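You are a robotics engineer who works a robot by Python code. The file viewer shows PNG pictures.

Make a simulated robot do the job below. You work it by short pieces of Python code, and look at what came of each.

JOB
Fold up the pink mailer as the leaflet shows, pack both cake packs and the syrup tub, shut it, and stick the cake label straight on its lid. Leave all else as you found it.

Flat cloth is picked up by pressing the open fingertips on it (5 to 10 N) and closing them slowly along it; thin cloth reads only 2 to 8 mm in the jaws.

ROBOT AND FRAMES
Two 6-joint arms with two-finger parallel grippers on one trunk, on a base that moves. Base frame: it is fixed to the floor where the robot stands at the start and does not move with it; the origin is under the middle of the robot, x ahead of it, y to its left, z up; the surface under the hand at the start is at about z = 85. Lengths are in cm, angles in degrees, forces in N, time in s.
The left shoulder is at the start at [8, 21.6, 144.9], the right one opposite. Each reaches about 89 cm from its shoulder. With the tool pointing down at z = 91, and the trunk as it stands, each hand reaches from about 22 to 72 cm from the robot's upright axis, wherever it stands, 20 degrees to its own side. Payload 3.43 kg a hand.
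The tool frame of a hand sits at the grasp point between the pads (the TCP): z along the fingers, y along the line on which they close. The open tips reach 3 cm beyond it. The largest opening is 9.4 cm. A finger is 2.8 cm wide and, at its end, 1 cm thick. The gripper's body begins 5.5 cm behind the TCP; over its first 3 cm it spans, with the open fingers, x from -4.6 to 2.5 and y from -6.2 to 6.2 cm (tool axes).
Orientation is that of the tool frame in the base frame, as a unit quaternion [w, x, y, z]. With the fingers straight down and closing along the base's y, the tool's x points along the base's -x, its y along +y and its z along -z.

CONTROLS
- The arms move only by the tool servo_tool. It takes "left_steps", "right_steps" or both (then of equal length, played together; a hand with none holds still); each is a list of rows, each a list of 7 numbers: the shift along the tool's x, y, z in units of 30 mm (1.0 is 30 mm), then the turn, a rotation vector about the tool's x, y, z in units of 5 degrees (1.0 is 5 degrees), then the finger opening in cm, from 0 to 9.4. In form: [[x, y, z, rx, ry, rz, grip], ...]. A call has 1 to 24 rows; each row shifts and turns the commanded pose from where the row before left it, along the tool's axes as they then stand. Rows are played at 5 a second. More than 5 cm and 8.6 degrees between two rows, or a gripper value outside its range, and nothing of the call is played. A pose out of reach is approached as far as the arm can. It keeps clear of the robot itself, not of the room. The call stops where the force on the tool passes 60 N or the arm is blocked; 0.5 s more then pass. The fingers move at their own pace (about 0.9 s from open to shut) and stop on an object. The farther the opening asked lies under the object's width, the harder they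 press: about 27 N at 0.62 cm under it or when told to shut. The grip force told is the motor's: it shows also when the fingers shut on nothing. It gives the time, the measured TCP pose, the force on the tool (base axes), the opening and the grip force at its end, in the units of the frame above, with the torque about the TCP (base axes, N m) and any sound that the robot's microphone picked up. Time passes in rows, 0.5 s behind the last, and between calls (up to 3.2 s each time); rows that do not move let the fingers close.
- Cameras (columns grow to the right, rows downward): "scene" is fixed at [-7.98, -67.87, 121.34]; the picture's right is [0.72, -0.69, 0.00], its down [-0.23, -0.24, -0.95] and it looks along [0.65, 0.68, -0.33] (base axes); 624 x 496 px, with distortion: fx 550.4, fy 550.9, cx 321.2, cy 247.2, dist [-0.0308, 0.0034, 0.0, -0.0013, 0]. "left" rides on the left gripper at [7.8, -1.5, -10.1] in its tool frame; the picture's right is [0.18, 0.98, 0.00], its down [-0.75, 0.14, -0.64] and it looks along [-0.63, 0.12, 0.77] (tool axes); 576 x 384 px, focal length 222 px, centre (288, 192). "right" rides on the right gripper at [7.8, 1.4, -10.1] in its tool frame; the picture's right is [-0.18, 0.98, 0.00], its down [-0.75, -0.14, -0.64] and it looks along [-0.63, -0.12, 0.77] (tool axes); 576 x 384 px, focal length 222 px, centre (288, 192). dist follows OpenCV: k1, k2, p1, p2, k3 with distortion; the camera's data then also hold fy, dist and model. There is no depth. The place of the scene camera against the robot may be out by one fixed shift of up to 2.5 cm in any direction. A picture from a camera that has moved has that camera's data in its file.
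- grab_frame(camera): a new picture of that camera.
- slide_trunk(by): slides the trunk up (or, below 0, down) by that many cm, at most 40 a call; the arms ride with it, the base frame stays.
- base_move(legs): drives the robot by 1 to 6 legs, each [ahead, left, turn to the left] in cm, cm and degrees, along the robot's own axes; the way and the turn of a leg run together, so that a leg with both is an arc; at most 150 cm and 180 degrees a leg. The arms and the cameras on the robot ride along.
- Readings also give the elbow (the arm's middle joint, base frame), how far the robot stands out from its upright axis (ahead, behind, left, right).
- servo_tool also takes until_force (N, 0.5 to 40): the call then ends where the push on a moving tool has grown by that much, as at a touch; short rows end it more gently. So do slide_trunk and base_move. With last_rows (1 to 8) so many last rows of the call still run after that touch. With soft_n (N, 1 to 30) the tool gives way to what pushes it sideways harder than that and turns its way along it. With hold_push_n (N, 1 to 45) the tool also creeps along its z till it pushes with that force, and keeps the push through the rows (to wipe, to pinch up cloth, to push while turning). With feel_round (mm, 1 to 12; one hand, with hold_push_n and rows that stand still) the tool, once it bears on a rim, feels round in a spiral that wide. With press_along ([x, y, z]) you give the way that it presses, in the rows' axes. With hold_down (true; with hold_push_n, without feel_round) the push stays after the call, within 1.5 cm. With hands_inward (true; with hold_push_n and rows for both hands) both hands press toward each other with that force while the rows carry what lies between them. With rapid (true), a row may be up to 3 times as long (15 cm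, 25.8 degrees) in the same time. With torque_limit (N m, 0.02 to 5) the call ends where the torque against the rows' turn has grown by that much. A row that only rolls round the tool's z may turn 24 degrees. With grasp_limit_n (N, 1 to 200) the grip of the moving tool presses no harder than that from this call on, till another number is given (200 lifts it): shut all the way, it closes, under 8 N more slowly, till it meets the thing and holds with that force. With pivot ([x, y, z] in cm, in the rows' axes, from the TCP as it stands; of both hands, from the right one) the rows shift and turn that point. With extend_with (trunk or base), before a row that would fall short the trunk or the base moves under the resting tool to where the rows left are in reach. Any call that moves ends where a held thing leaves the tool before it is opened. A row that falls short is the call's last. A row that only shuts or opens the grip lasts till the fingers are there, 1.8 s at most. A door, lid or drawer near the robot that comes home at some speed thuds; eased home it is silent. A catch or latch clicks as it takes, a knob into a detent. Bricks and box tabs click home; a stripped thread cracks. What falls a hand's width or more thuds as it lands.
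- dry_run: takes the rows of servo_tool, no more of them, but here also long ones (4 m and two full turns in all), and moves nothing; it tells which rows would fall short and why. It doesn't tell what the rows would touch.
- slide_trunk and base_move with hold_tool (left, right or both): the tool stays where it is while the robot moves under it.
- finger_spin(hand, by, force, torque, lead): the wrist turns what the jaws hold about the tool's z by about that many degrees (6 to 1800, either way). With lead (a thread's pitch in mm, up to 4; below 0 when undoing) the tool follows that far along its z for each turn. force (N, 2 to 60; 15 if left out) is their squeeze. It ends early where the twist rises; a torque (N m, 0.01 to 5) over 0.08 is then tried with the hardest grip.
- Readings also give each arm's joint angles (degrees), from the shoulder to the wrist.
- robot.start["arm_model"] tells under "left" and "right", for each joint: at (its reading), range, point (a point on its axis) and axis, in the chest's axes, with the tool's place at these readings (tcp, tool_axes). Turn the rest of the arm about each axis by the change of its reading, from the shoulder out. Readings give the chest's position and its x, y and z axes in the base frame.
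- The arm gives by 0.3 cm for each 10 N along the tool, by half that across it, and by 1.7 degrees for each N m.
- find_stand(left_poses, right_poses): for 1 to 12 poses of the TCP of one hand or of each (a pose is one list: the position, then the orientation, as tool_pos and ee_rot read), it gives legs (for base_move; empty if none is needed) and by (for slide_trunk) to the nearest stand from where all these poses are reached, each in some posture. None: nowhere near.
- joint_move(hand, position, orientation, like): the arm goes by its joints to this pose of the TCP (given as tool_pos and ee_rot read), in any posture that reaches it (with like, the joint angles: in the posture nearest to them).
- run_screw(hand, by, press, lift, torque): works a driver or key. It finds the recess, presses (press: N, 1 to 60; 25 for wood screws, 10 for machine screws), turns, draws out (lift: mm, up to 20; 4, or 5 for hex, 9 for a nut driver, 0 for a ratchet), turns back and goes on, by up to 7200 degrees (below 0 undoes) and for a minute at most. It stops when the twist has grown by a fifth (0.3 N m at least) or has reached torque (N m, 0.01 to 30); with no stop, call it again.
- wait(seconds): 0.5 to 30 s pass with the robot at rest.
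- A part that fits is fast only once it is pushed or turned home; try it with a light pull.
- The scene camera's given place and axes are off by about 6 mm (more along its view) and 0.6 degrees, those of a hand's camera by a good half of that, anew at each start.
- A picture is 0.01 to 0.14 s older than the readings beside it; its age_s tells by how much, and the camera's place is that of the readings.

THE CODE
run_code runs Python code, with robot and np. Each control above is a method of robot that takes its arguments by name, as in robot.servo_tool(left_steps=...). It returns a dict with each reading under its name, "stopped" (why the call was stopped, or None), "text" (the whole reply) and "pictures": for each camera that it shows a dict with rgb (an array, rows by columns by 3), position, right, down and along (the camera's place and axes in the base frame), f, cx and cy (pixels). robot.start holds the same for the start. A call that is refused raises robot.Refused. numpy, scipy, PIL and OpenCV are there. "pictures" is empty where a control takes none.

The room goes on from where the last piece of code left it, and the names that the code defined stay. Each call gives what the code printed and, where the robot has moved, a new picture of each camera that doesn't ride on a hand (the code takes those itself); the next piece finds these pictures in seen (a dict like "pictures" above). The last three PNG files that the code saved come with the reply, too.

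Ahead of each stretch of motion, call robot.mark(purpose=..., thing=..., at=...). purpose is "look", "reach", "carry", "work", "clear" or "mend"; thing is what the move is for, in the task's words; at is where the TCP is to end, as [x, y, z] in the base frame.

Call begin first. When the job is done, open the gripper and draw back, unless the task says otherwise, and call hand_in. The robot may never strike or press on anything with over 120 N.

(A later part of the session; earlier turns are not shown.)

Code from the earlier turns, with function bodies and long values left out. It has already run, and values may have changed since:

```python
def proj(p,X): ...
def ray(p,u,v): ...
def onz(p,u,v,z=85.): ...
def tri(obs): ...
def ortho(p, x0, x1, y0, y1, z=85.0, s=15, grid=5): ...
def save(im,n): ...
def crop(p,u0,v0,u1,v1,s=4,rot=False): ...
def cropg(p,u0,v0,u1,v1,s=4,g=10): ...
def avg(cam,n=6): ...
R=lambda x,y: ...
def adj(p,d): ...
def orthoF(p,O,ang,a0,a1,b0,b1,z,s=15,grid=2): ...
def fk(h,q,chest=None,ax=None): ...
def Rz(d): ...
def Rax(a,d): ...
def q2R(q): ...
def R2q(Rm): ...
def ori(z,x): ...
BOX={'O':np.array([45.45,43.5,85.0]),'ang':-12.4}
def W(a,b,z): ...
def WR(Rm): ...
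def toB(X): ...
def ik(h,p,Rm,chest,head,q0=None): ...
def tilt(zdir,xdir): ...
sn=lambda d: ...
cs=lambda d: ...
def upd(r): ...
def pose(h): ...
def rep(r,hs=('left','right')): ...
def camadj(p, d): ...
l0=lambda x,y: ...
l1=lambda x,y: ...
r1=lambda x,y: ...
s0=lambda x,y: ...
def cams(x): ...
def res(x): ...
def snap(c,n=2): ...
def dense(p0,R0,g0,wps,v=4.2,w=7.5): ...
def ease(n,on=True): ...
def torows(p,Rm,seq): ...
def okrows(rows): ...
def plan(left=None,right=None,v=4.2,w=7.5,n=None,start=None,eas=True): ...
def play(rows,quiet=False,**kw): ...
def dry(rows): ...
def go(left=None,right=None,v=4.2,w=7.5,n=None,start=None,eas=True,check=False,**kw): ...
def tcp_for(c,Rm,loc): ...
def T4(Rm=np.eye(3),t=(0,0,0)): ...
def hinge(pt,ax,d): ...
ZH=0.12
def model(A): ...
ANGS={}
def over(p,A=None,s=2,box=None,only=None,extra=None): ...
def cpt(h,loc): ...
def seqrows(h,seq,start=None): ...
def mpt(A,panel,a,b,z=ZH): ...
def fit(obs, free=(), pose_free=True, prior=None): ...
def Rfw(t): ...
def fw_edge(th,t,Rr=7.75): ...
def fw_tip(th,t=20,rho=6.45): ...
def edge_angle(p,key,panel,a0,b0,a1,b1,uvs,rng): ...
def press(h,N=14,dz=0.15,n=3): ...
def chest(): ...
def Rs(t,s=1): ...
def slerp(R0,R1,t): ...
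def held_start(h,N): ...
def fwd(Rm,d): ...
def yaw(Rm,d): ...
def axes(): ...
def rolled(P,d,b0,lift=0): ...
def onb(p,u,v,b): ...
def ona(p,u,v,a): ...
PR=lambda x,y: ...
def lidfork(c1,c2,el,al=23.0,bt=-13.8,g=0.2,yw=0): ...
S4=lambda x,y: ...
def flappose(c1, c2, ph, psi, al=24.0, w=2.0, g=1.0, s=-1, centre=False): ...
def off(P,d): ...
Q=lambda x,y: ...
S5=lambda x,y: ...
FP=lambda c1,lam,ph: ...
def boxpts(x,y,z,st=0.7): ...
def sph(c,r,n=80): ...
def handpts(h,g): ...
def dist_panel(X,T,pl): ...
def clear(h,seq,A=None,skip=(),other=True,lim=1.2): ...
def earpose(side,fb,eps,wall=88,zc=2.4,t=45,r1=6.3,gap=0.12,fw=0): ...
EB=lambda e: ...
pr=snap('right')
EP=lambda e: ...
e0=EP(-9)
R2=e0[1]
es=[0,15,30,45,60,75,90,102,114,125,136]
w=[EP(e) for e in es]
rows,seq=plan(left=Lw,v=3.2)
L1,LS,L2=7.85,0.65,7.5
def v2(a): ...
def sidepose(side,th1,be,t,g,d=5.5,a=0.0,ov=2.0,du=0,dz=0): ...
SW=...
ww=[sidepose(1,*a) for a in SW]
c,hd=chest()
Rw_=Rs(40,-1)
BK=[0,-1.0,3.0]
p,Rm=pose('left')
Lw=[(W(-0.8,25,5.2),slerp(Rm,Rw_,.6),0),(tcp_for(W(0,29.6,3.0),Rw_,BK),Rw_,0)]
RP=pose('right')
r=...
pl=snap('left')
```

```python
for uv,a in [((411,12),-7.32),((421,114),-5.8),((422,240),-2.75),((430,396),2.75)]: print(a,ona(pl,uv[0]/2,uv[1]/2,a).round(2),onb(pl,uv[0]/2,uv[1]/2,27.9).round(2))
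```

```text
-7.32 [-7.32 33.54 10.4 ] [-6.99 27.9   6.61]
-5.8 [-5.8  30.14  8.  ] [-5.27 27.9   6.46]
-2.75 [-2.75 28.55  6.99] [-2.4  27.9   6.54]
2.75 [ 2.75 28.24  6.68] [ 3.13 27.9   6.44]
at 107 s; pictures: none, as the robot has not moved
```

```python
def sp(side,a,**k):
    P_=sidepose(side,*a,**k); th=a[0]+a[1]
    fw=float(np.interp(th,[45,70,150,180],[0,5,5,0]))
    loc=[0,-side*(a[3]/2+0.5),3.0]; cpt_=P_[0]+P_[1]@np.array(loc); R2=fwd(P_[1],fw)
    return (tcp_for(cpt_,R2,loc),R2,a[3])
Lw=[(tcp_for(W(0,27.7,3.7),Rw_,BK),Rw_,0),(tcp_for(W(0,26.6,4.75),Rw_,BK),Rw_,0)]
ww=[sp(1,a) for a in SW]
r=go(left=Lw+ww[:10],v=2.2,check=True)
if 'short' not in r['text']:
    robot.mark(purpose='reach',thing='left side wall',at=list(Lw[-1][0]))
    r=go(left=Lw,v=2.0,quiet=True)
    robot.mark(purpose='work',thing='fold up the left side wall',at=list(ww[9][0]))
    rr=seqrows('right',[rolled(RP,d,-12.35,l) for d,l in [(7.5,.1),(4.5,.1),(1.5,.05),(0,-0.15)]],start=rolled(RP,9,-12.35,.1))
    rl,_=plan(left=[ww[0]],n=4,eas=False)
    r=play({'left':rl['left'],'right':rr})
    pa=snap('left'); save(over(pa,dict(ANGS,oL=17,iL=12)),'a.png')
    r=go(left=ww[1:7],v=2.0,w=5)
    ANGS.update(oL=89,iL=37)
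    pl=snap('left'); pr=snap('right'); ps=snap('scene'); save(over(pl),'b.png'); save(over(ps,s=5,box=(40,80,300,280)),'c.png')
```

```text
DRY 14 every row is in reach
t 109.4 stopped: None
  left W [48.95 72.58 91.46] B [-0.03 28.59  6.46] z [-0.002 -0.645 -0.765] x [-1.     0.004 -0.001] F(B) [ 0.2  0.8 -1.4] M [-0.01, -0.01, -0.04] w 0.0 g 21.0 q [  12   29    0   63   38 -106  -17]
  right W [38.89 40.55 89.98] B [-7.87 -4.06  4.98] z [ 0.006  0.003 -1.   ] x [-0.009 -1.    -0.003] F(B) [-0.9 -2.   6.1] M [0.42, -0.03, 0.0] w 0.71 g 26.7 q [ -17    2    0  107    0 -109  -62]
  > left joints allow a turn about the tool's z of: [150.0, -180.0]
  > right joints allow a turn about the tool's z of: [230.0, -110.0]
t 111.9 stopped: None
  left W [48.07 58.01 98.8 ] B [ 0.09 13.99 13.8 ] z [ 0.081 -0.433 -0.898] x [-0.996 -0.008 -0.086] F(B) [-0.1  2.5  0.6] M [0.04, 0.03, -0.05] w 6.56 g 0.0 q [  -9   21    0   94   27 -109    8]
  right W [38.89 40.55 89.98] B [-7.87 -4.06  4.98] z [ 0.008  0.003 -1.   ] x [-0.009 -1.    -0.003] F(B) [ 1.6 -1.9  4.4] M [-0.06, -0.06, -0.1] w 0.71 g 26.9 q [ -17    2    0  107    0 -109  -61]
  > left joints allow a turn about the tool's z of: [180.0, -160.0]
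at 112 s; pictures: scene, a.png, b.png, c.png
```

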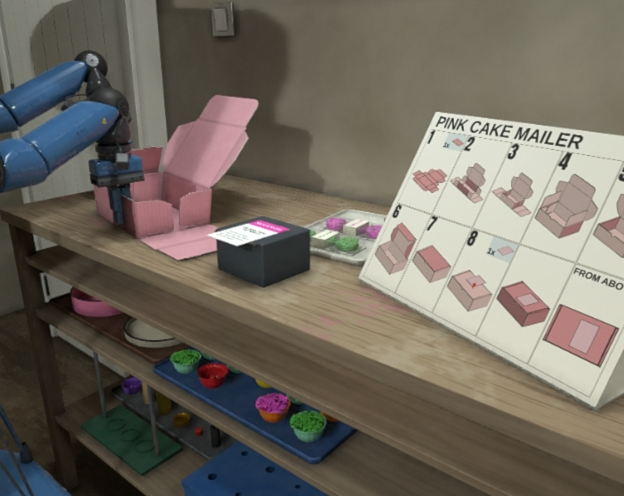

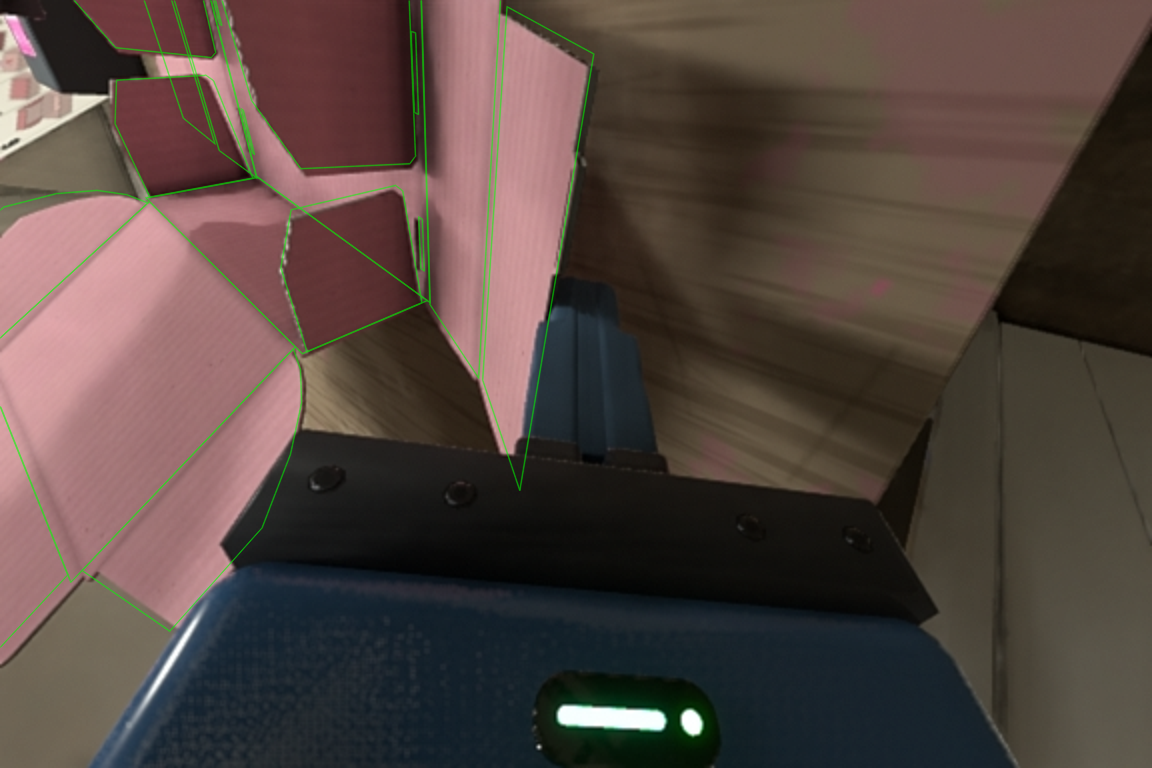

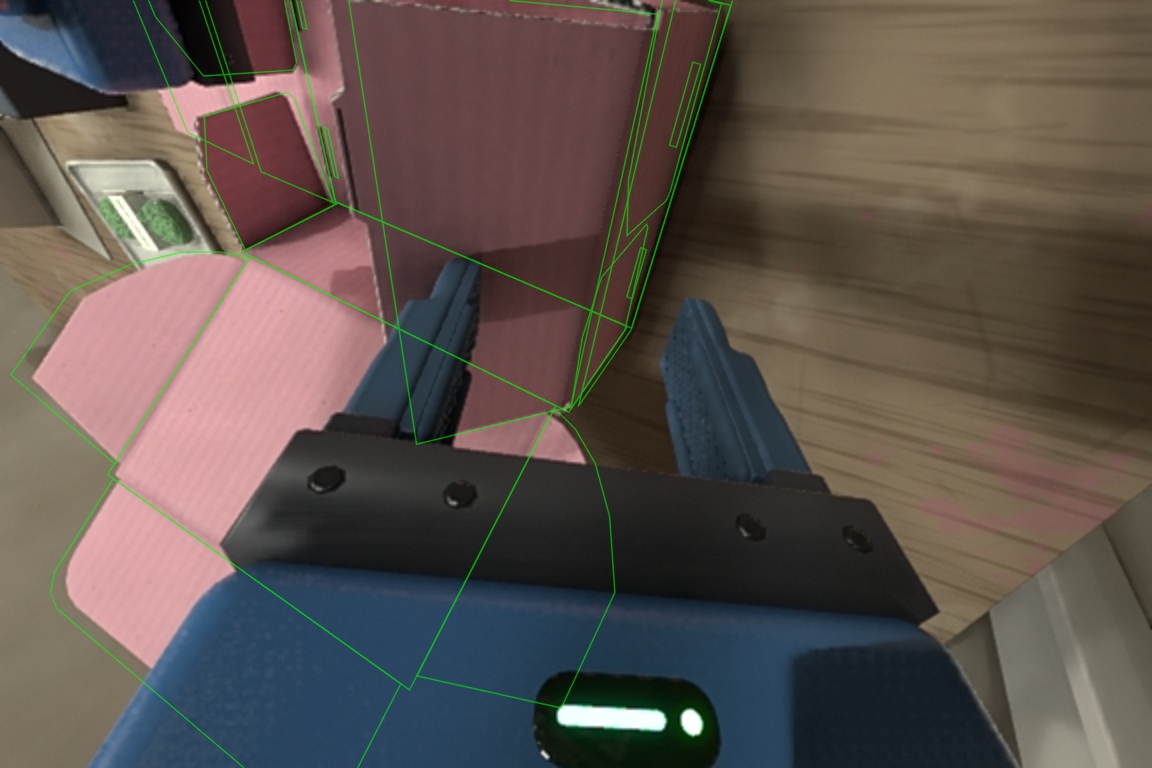

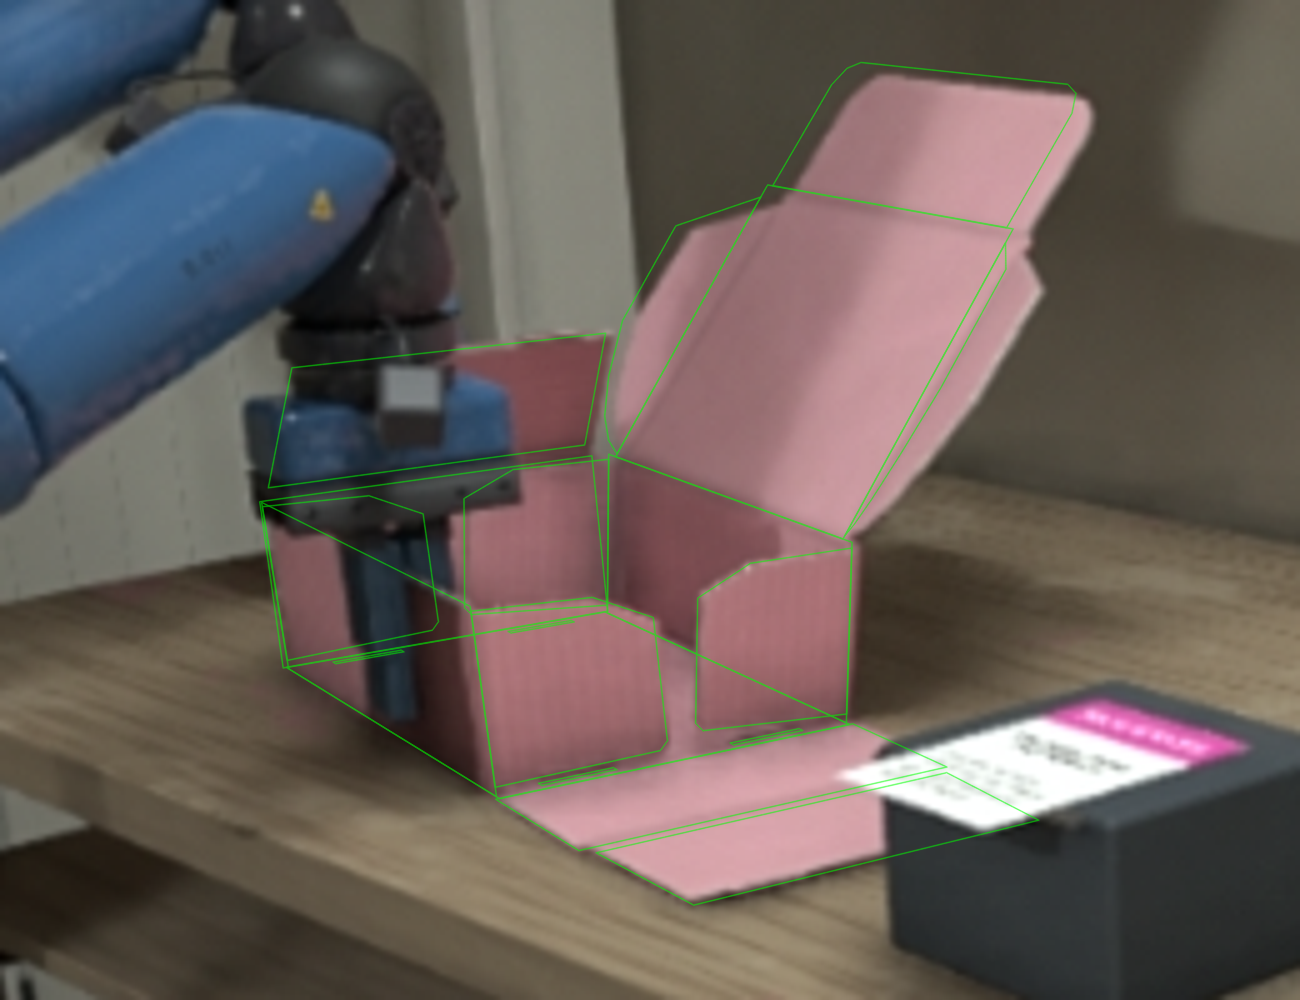

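```python
robot.mark(purpose='work',thing='roll the left side wall over the ears',at=list(ww[-1][0]))
r=go(left=ww[7:12],v=1.3,w=4)
ANGS.update(oL=90,iL=128,b=83,l=-32)
pl=snap('left'); pr=snap('right'); ps=snap('scene'); save(over(pl),'b.png'); save(over(ps,s=5,box=(40,80,300,280)),'c.png')
```

```text
t 113.5 stopped: None
  left W [47.84 54.75 93.16] B [ 0.08 10.72  8.16] z [-0.    -0.179 -0.984] x [-1.     0.004 -0.001] F(B) [-1.1 -0.4  3.8] M [-0.07, 0.0, 0.0] w 4.77 g 0.8 q [ -19   23    0   84   11 -105   11]
  right W [38.84 40.53 89.97] B [-7.92 -4.08  4.97] z [ 0.007  0.004 -1.   ] x [-0.006 -1.    -0.005] F(B) [ 1.1 -1.3  4.4] M [-0.14, -0.01, -0.03] w 0.71 g 27.4 q [ -17    2    0  107    0 -109  -61]
  > left joints allow a turn about the tool's z of: [180.0, -160.0]
at 114 s; pictures: scene, b.png, c.png
```

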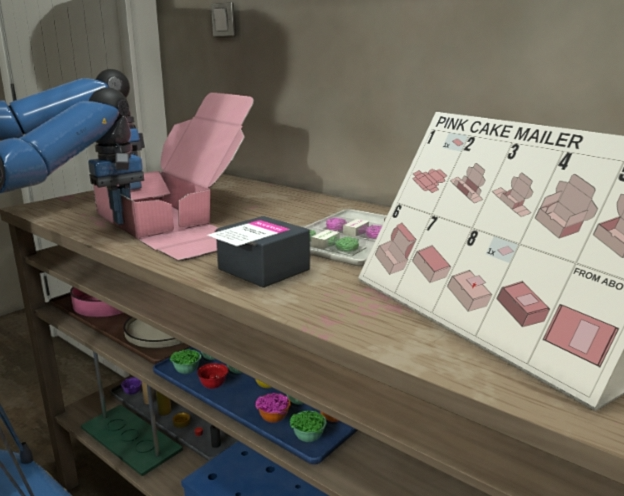

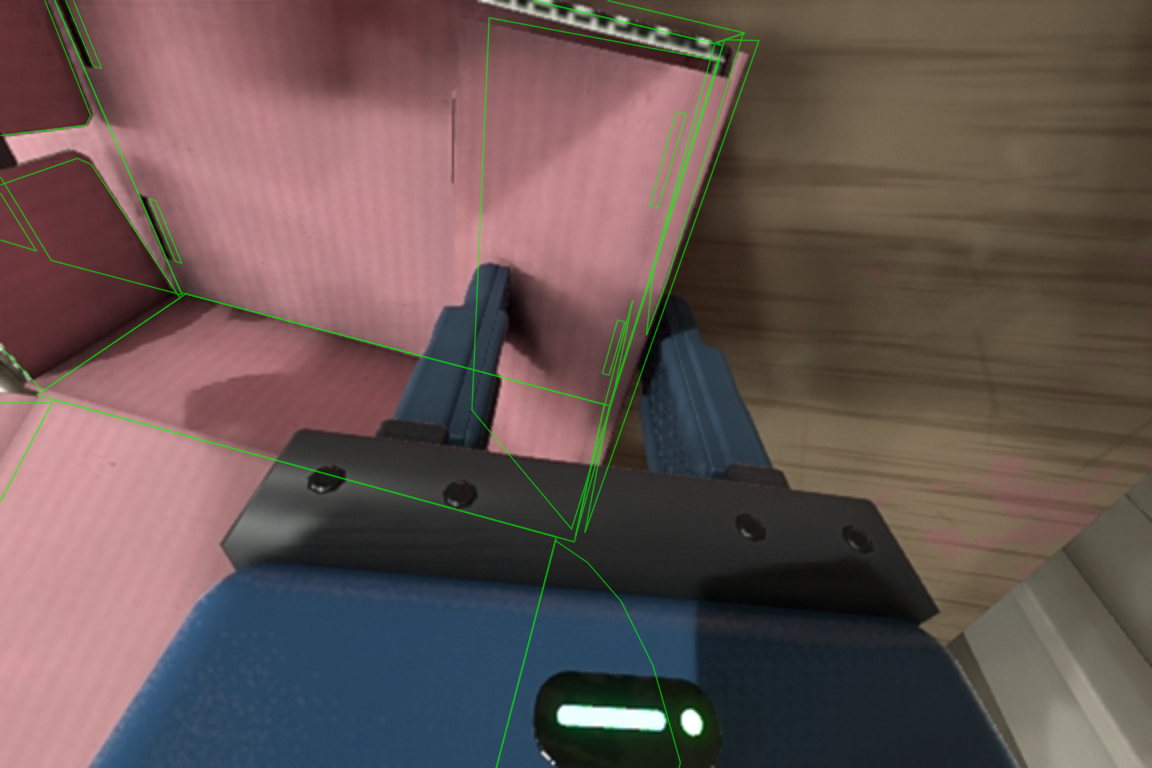

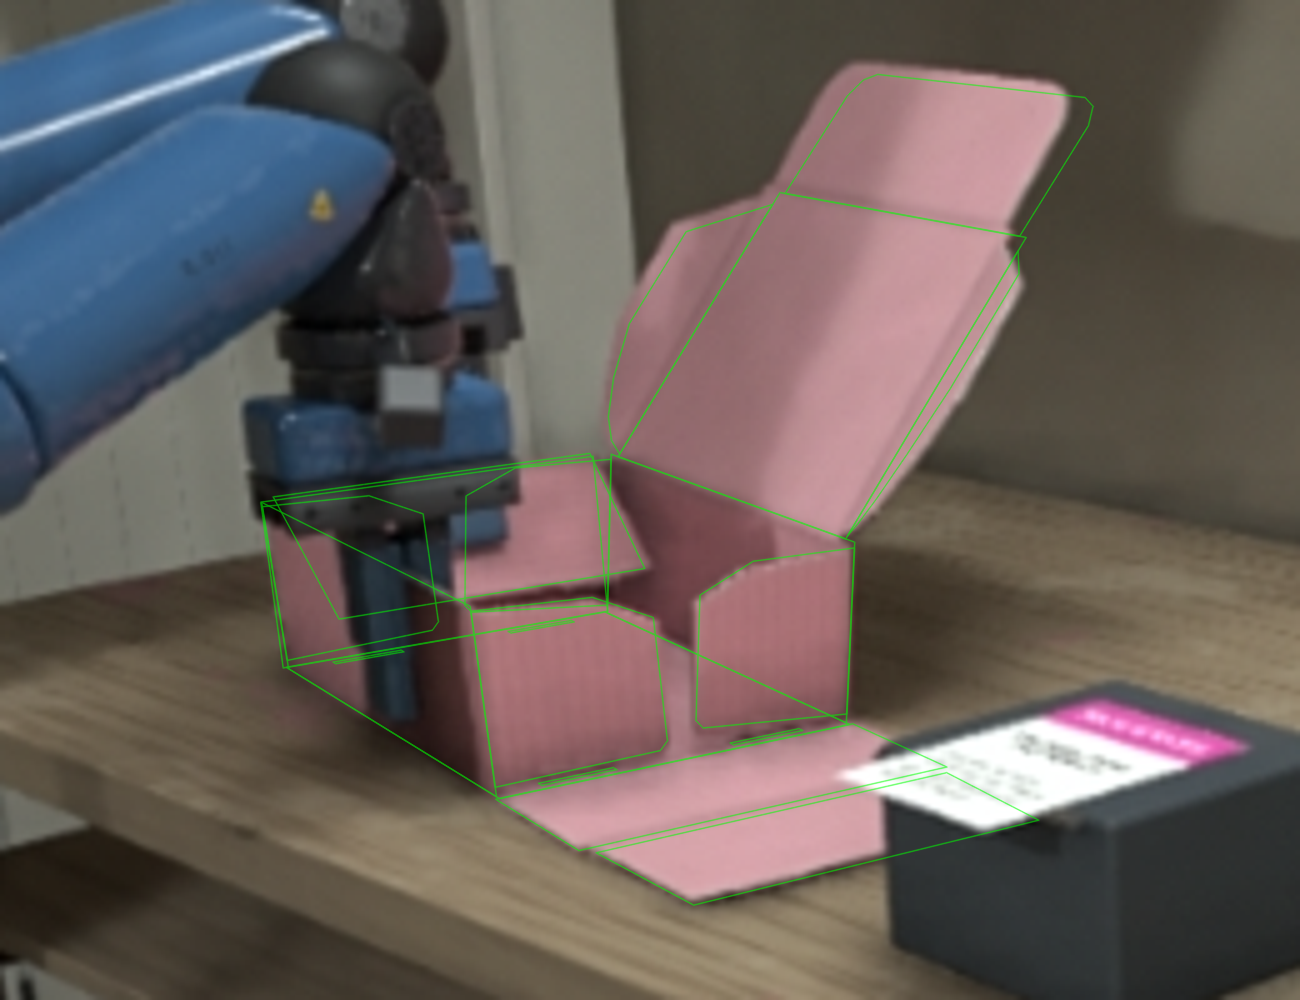

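```python
wl=[sp(1,a,du=-0.1) for a in SW[12:]]
r=go(left=wl,v=0.7,w=3,start={'left':ww[11][:2]})
pa=snap('left'); save(over(pa,dict(ANGS,iL=172)),'a.png')
P_=wl[-1]; pc=W(0,11.92,6.3)
r=play({'left':seqrows('left',[(pc,P_[1],1.0),(pc,P_[1],0.0),(pc,P_[1],0.0)],start=P_[:2])})
ANGS.update(iL=180,b=86)
pl=snap('left'); ps=snap('scene'); save(over(pl),'b.png'); save(over(ps,s=5,box=(40,80,300,280)),'c.png')
```

```text
t 114.8 stopped: None
  left W [47.77 55.38 92.28] B [-0.03 11.35  7.28] z [ 0.003 -0.03  -1.   ] x [-1.     0.005 -0.003] F(B) [-1.3 -1.4 14.1] M [-0.82, 0.15, -0.23] w 2.17 g 21.5 q [ -21   23    0   82    2 -105   11]
  right W [38.78 40.65 89.8 ] B [-7.99 -3.97  4.8 ] z [ 0.008  0.006 -1.   ] x [-0.009 -1.    -0.006] F(B) [1.9 0.1 2.6] M [-0.11, -0.09, -0.05] w 0.71 g 27.3 q [ -17    2    0  106    0 -108  -61]
  > left joints allow a turn about the tool's z of: [180.0, -160.0]
t 115.5 stopped: None
  left W [47.77 55.41 92.28] B [-0.03 11.38  7.28] z [ 0.003 -0.032 -0.999] x [-1.     0.007 -0.003] F(B) [-1.3 -6.8 17.3] M [-0.71, 0.2, -0.19] w 2.17 g 21.5 q [ -21   23    0   82    2 -105   10]
  right W [38.76 40.66 89.8 ] B [-8.01 -3.96  4.8 ] z [ 0.011  0.003 -1.   ] x [-0.009 -1.    -0.003] F(B) [1.5 1.3 2.3] M [-0.15, -0.11, -0.08] w 0.71 g 27.2 q [ -17    2    0  106    0 -108  -61]
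  > left joints allow a turn about the tool's z of: [180.0, -160.0]
at 116 s; pictures: scene, a.png, b.png, c.png
```

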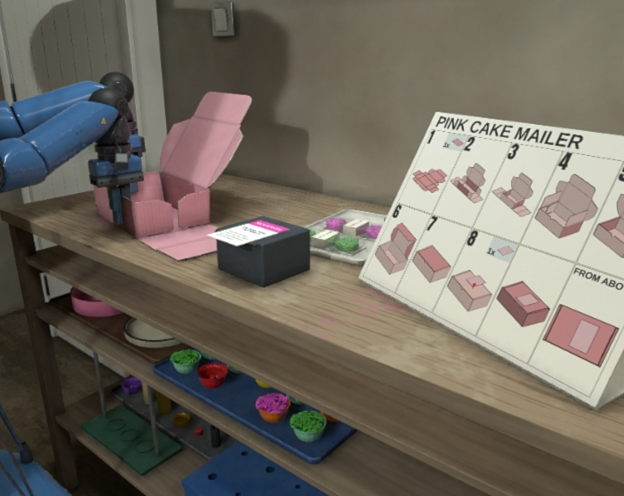

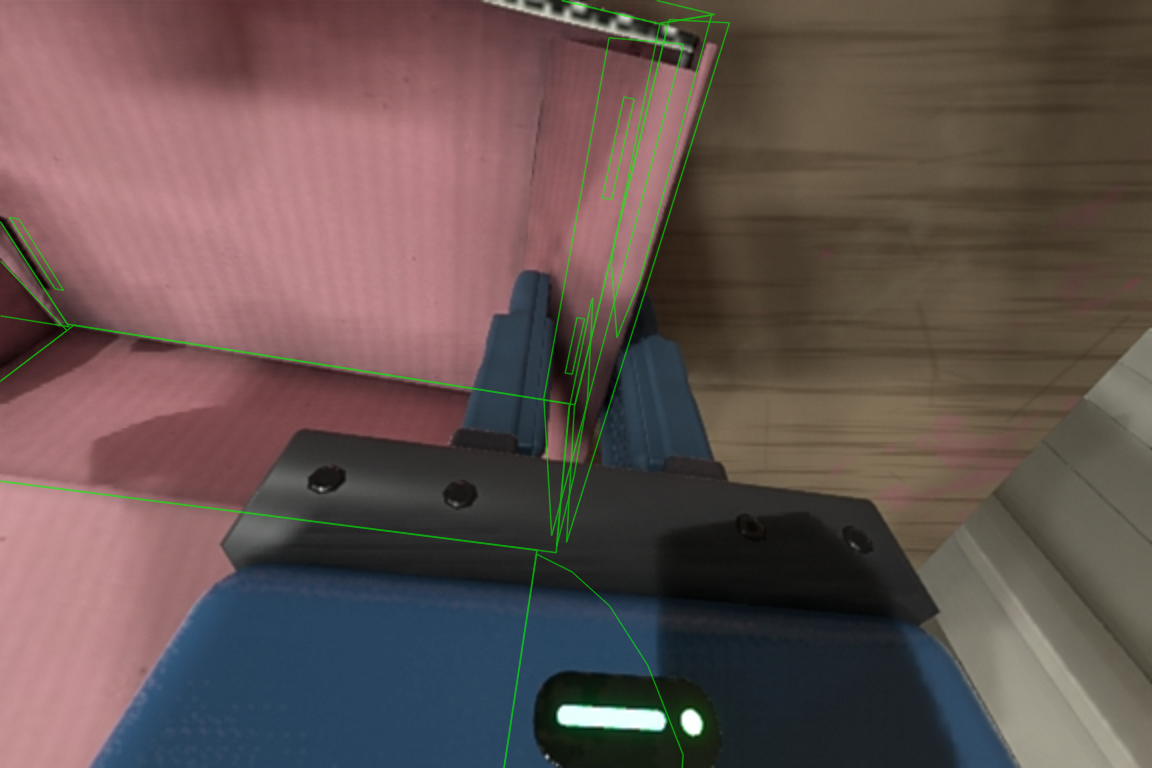

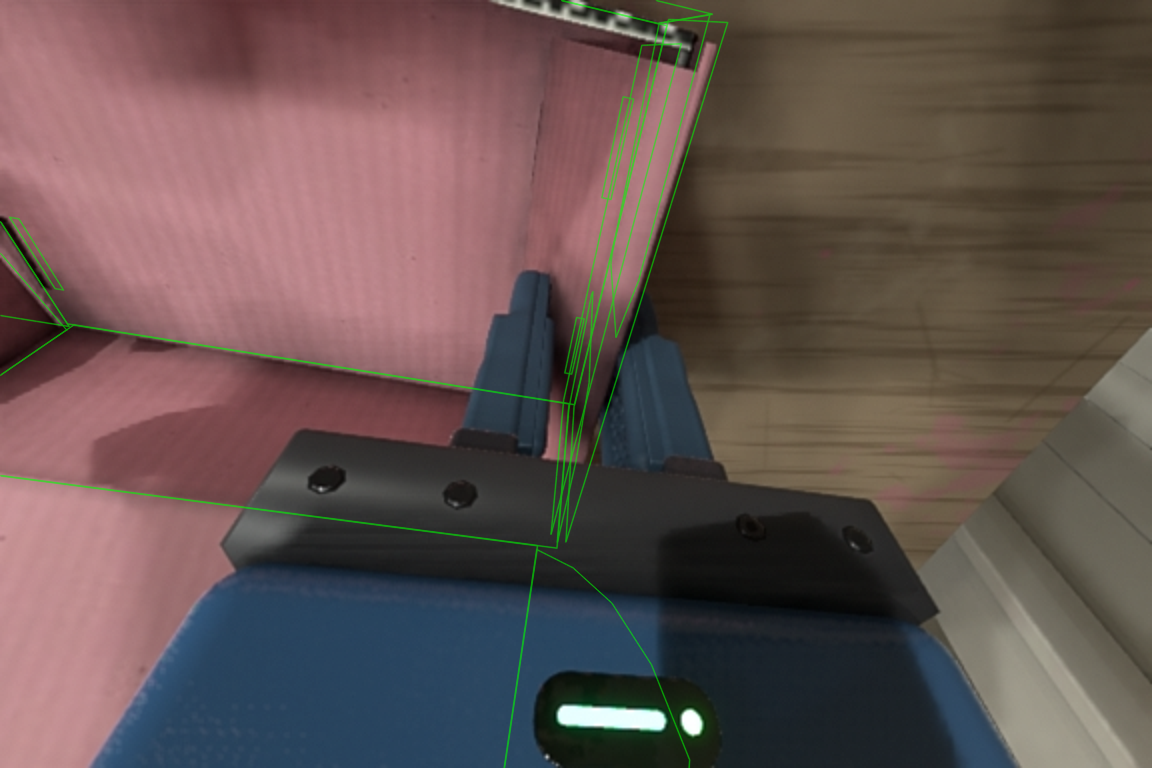

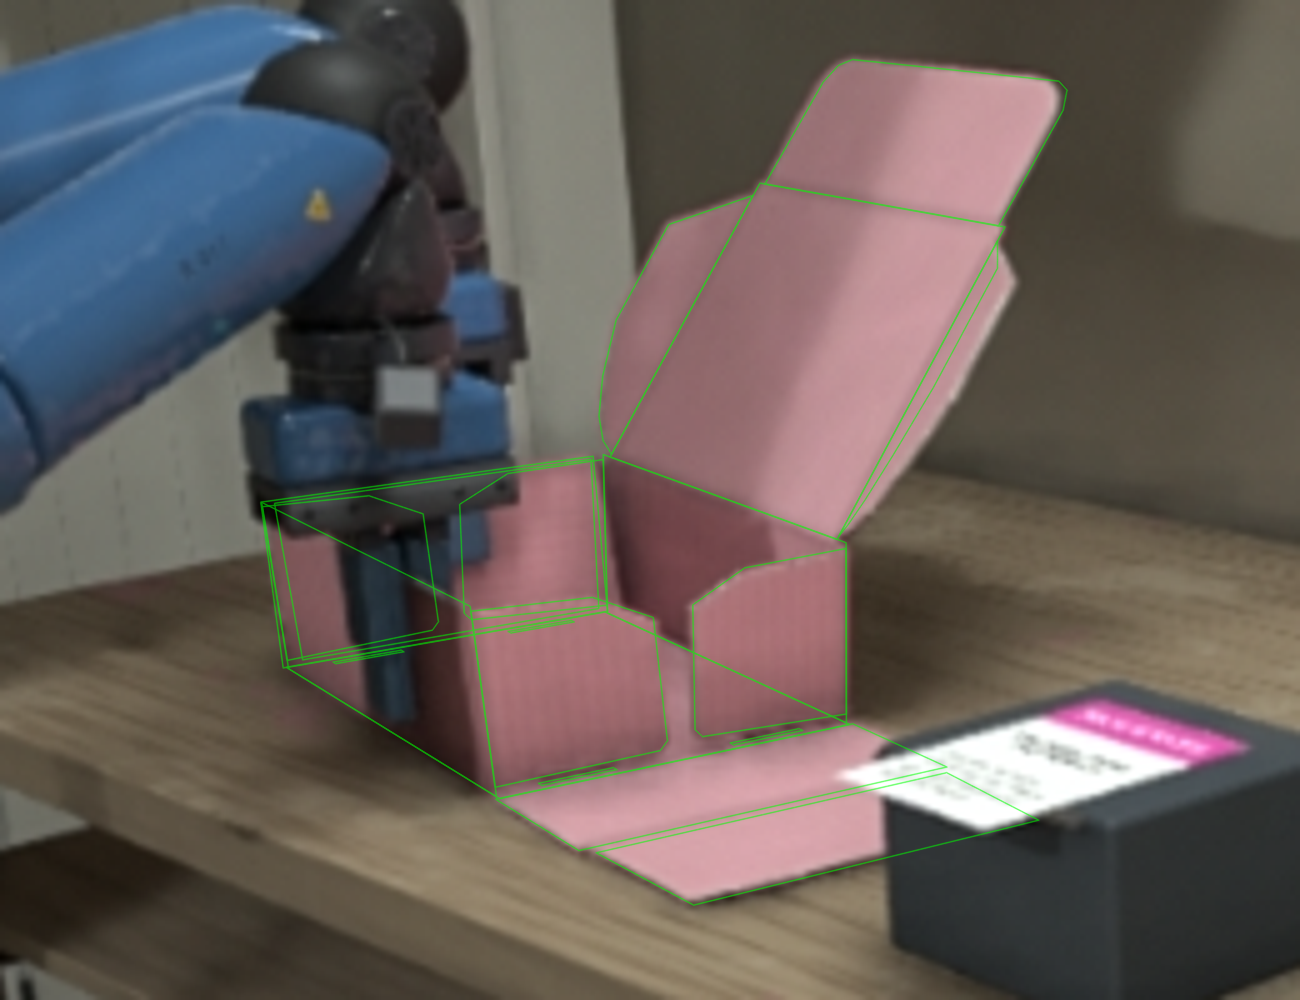

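```python
R0=P_[1]
r=play({'left':seqrows('left',[(W(0,11.85,z),R0,0.0) for z in (6.6,6.9,7.15,7.3,7.3,7.3)],start=(pc,R0))})
pl=snap('left'); save(over(pl),'b.png'); save(crop(pl,230,0,390,240,5),'a.png')
```

```text
t 116.8 stopped: None
  left W [47.67 55.58 92.39] B [-0.14 11.54  7.39] z [ 0.005 -0.032 -0.999] x [-1.     0.001 -0.005] F(B) [-0.9 -3.3  0.2] M [-0.88, -0.04, 0.02] w 2.11 g 25.1 q [ -21   23    0   83    2 -106   11]
  right W [38.85 40.63 90.02] B [-7.92 -3.98  5.02] z [ 0.008  0.012 -1.   ] x [-0.006 -1.    -0.012] F(B) [1.  1.9 4.4] M [0.09, -0.03, -0.02] w 0.71 g 27.3 q [ -17    2    0  107    0 -108  -62]
  > left joints allow a turn about the tool's z of: [180.0, -160.0]
at 117 s; pictures: scene, b.png, a.png
```

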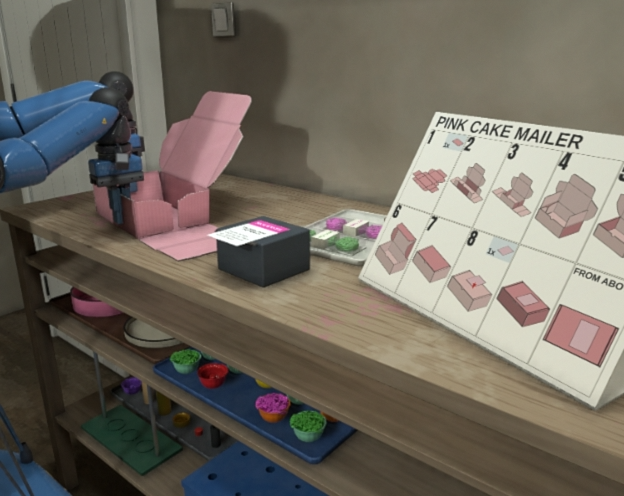

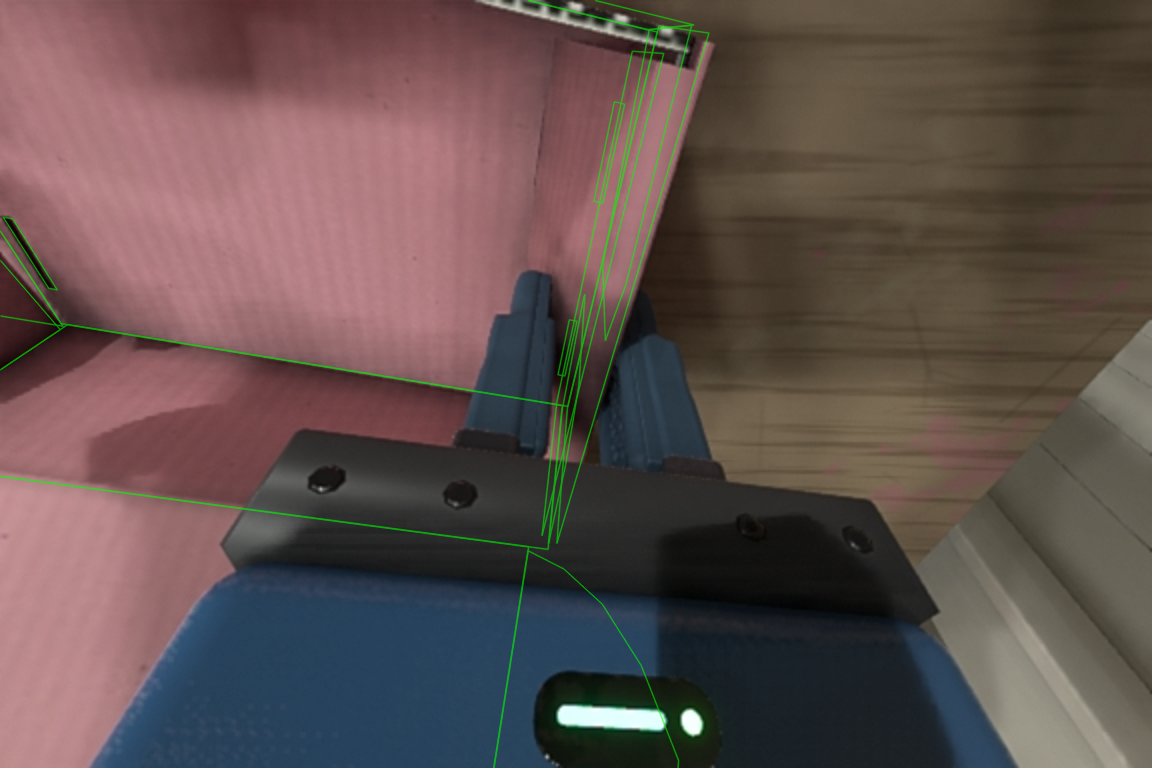

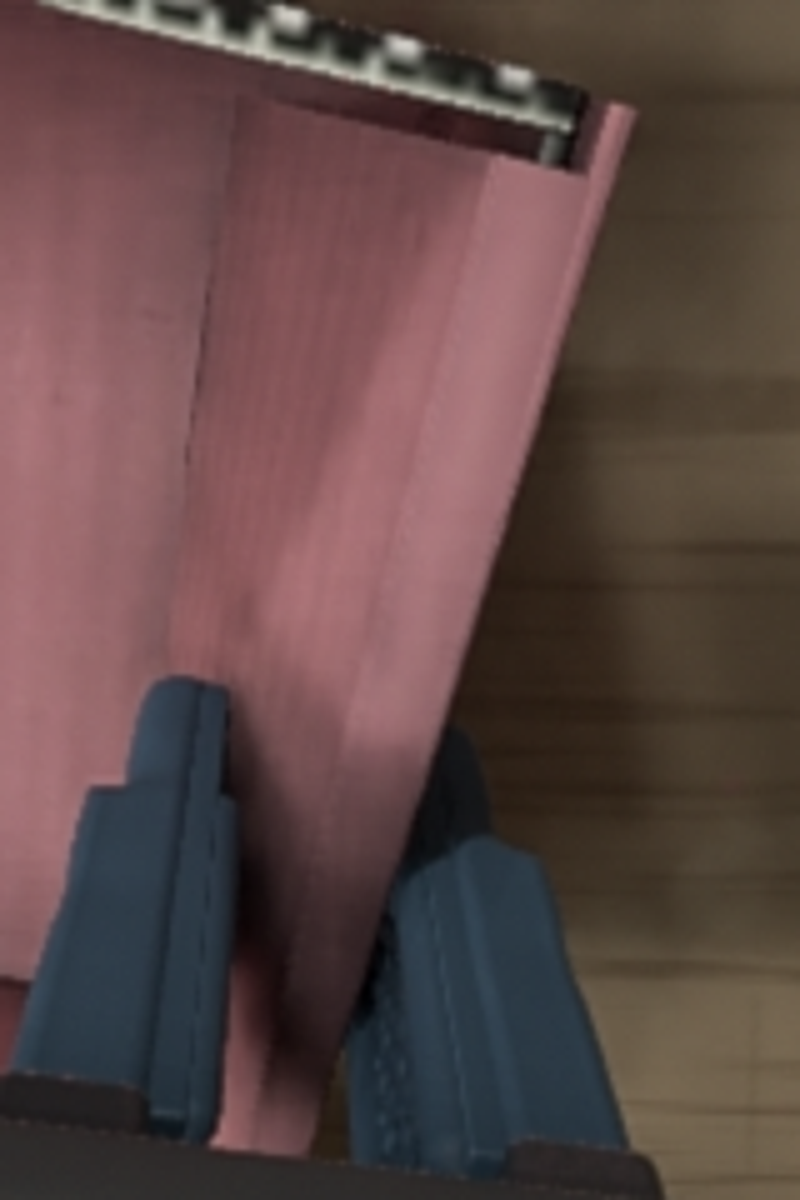

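```python
Rv=Rs(1.5,-1)
def strad(side,g,z,uo,R_,a=0): return (tcp_for(W(a,side*(12.35+uo),z),R_,[0,side*g/2,3]),R_,g)
st=(W(0,11.85,7.3),R0)
seq=[strad(1,2.9,4.4,0.45,Rv),strad(1,2.9,4.3,0.45,Rv),strad(1,3.4,3.3,0.45,Rv),strad(1,3.9,2.0,0.45,Rv),strad(1,3.9,1.1,0.45,Rv),strad(1,3.9,0.95,0.45,Rv)]
r=play({'left':seqrows('left',seq,start=st)})
pa=snap('left'); save(over(pa,dict(ANGS,iL=163)),'a.png')
print(cpt('left',[0,-1.95,3]))
```

```text
t 118.3 stopped: None
  left W [47.55 54.93 89.22] B [-0.22 10.88  4.22] z [ 0.001 -0.028 -1.   ] x [-1.     0.003 -0.001] F(B) [-0.2 -0.9  0.9] M [-0.04, 0.0, 0.03] w 3.9 g 0.3 q [ -22   23    0   78    2 -100   11]
  right W [38.84 40.58 89.98] B [-7.93 -4.03  4.98] z [ 0.004  0.007 -1.   ] x [-0.006 -1.    -0.007] F(B) [0.1 0.8 4.2] M [-0.1, -0.01, 0.0] w 0.71 g 26.7 q [ -17    2    0  107    0 -109  -62]
  > left joints allow a turn about the tool's z of: [180.0, -160.0]
[-0.22354108  8.84786369  1.27574967]
at 118 s; pictures: scene, a.png
```

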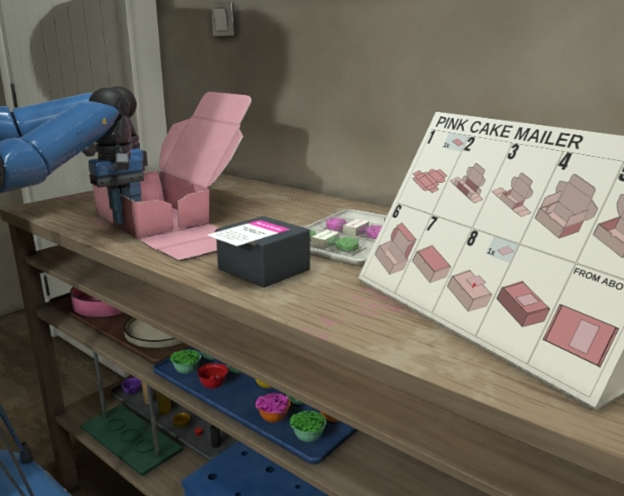

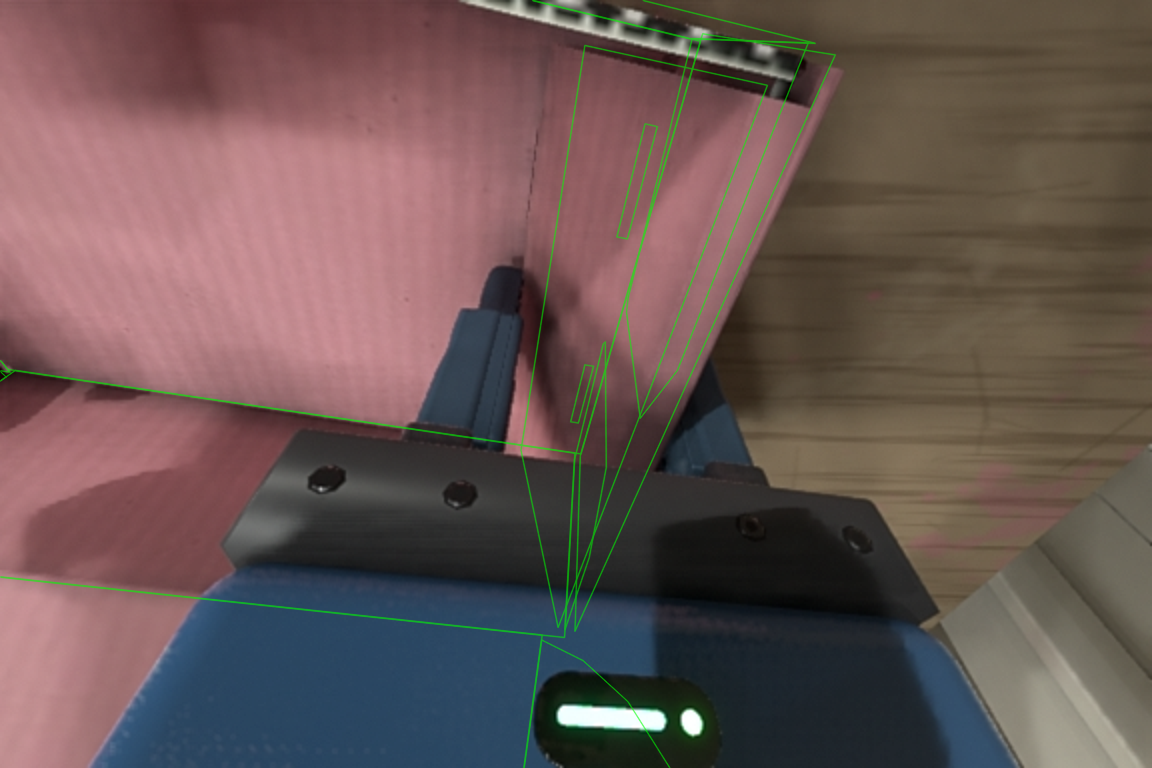

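```python
for pic,uvs in [(pa,[(553,50),(538,130),(527,220)]),(pl,[(555,40),(541,130),(533,195)])]:
    print([toB(onz(pic,u/2,v/2,85.3)).round(2) for u,v in uvs])
save(crop(pa,230,0,430,240,5),'a.png')
seq2=[strad(1,g,0.95,uo,Rs(2.5,-1)) for g,uo in [(3.2,.35),(2.5,.3),(1.8,.3),(1.1,.3)]]
seq2+=[(seq2[-1][0],seq2[-1][1],0.0)]*3
r=play({'left':seqrows('left',seq2,start=seq[-1][:2])})
pl=snap('left'); save(over(pl),'b.png')
```

```text
[array([-7.05,  8.77,  0.3 ]), array([-5.22,  8.62,  0.3 ]), array([-2.68,  8.6 ,  0.3 ])]
[array([-7.13,  9.34,  0.3 ]), array([-4.64,  9.25,  0.3 ]), array([-2.47,  9.24,  0.3 ])]
t 120.2 stopped: None
  left W [47.73 55.93 89.16] B [-0.11 11.89  4.16] z [-0.002 -0.066 -0.998] x [-1.     0.002  0.002] F(B) [-3.5 -6.9  3.3] M [-0.5, 0.2, 0.05] w 1.81 g 27.5 q [ -20   22    0   78    4 -100   10]
  right W [38.84 40.65 89.98] B [-7.93 -3.96  4.98] z [ 0.007  0.007 -1.   ] x [-0.004 -1.    -0.007] F(B) [1.5 5.  3. ] M [-0.18, -0.06, 0.08] w 0.71 g 27.3 q [ -17    3    0  106    0 -108  -62]
  > left joints allow a turn about the tool's z of: [180.0, -160.0]
at 120 s; pictures: scene, a.png, b.png
```

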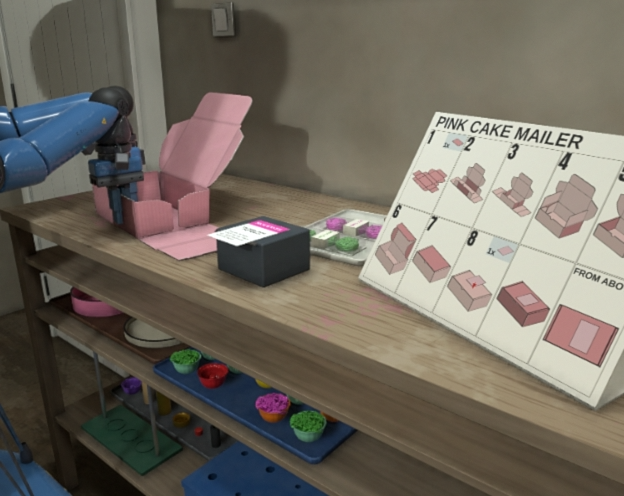

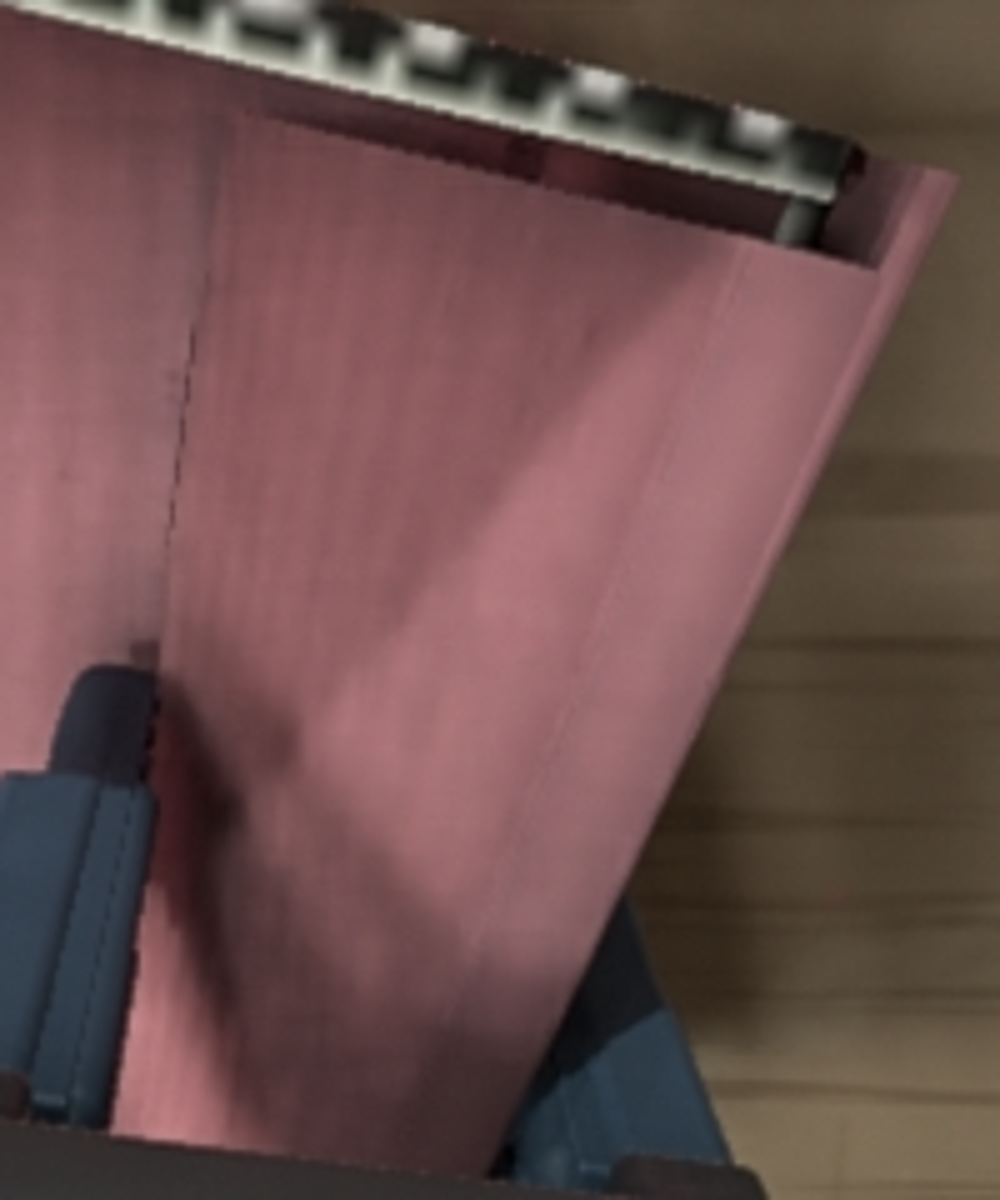

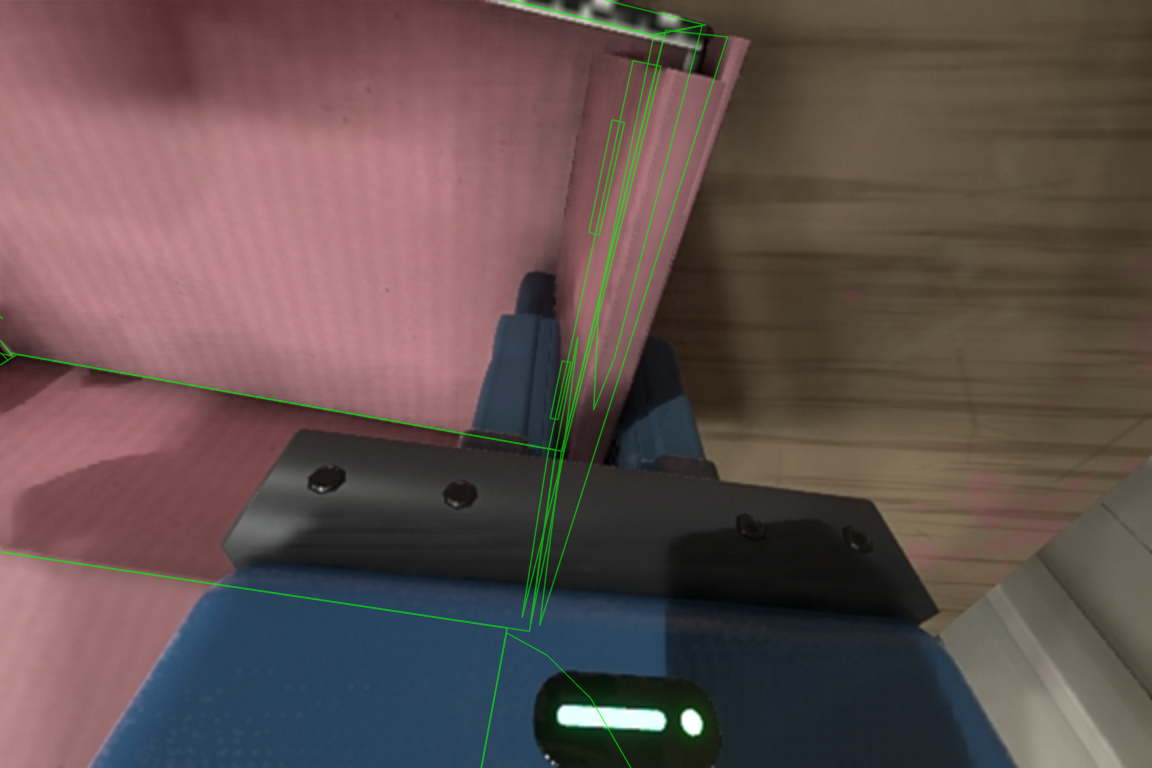

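```python
print([toB(onz(pl,u/2,v/2,85.3)).round(2) for u,v in [(594,54),(574,150),(563,225)]])
cur=seq2[-1]
def tipc(P): return toB(P[0]+P[1]@[0,0,3])
c_=tipc(cur); print(c_)
seq3=[(tcp_for(W(c_[0],c_[1]+db,c_[2]+dz_),Rs(t,-1),[0,0,3]),Rs(t,-1),0.0) for db,dz_,t in [(0.1,0.1,3.2),(0.2,0.2,4.0),(0.3,0.3,4.6),(0.3,0.3,4.6),(0.3,0.3,4.6)]]
r=play({'left':seqrows('left',seq3,start=cur[:2])})
pl=snap('left'); save(over(pl),'b.png'); save(crop(pl,230,0,430,240,5),'a.png')
```

```text
[array([-7.25, 10.71,  0.3 ]), array([-4.97, 10.61,  0.3 ]), array([-2.77, 10.65,  0.3 ])]
[-9.62951870e-15  1.21005235e+01  9.73990663e-01]
t 121.3 stopped: None
  left W [47.7  56.23 89.27] B [-0.16 12.19  4.27] z [-0.001 -0.082 -0.997] x [-1.    -0.     0.001] F(B) [ -2.2 -10.6  -0.9] M [0.2, -0.02, 0.18] w 1.65 g 22.6 q [ -19   22    0   79    5 -100    9]
  right W [38.87 40.94 89.88] B [-7.92 -3.67  4.88] z [ 0.007  0.007 -1.   ] x [ 0.002 -1.    -0.007] F(B) [ 3.  10.6  2.9] M [-0.17, -0.03, 0.15] w 0.71 g 26.7 q [ -18    3    0  106    0 -108  -62]
  > left joints allow a turn about the tool's z of: [180.0, -160.0]
at 121 s; pictures: scene, b.png, a.png
```

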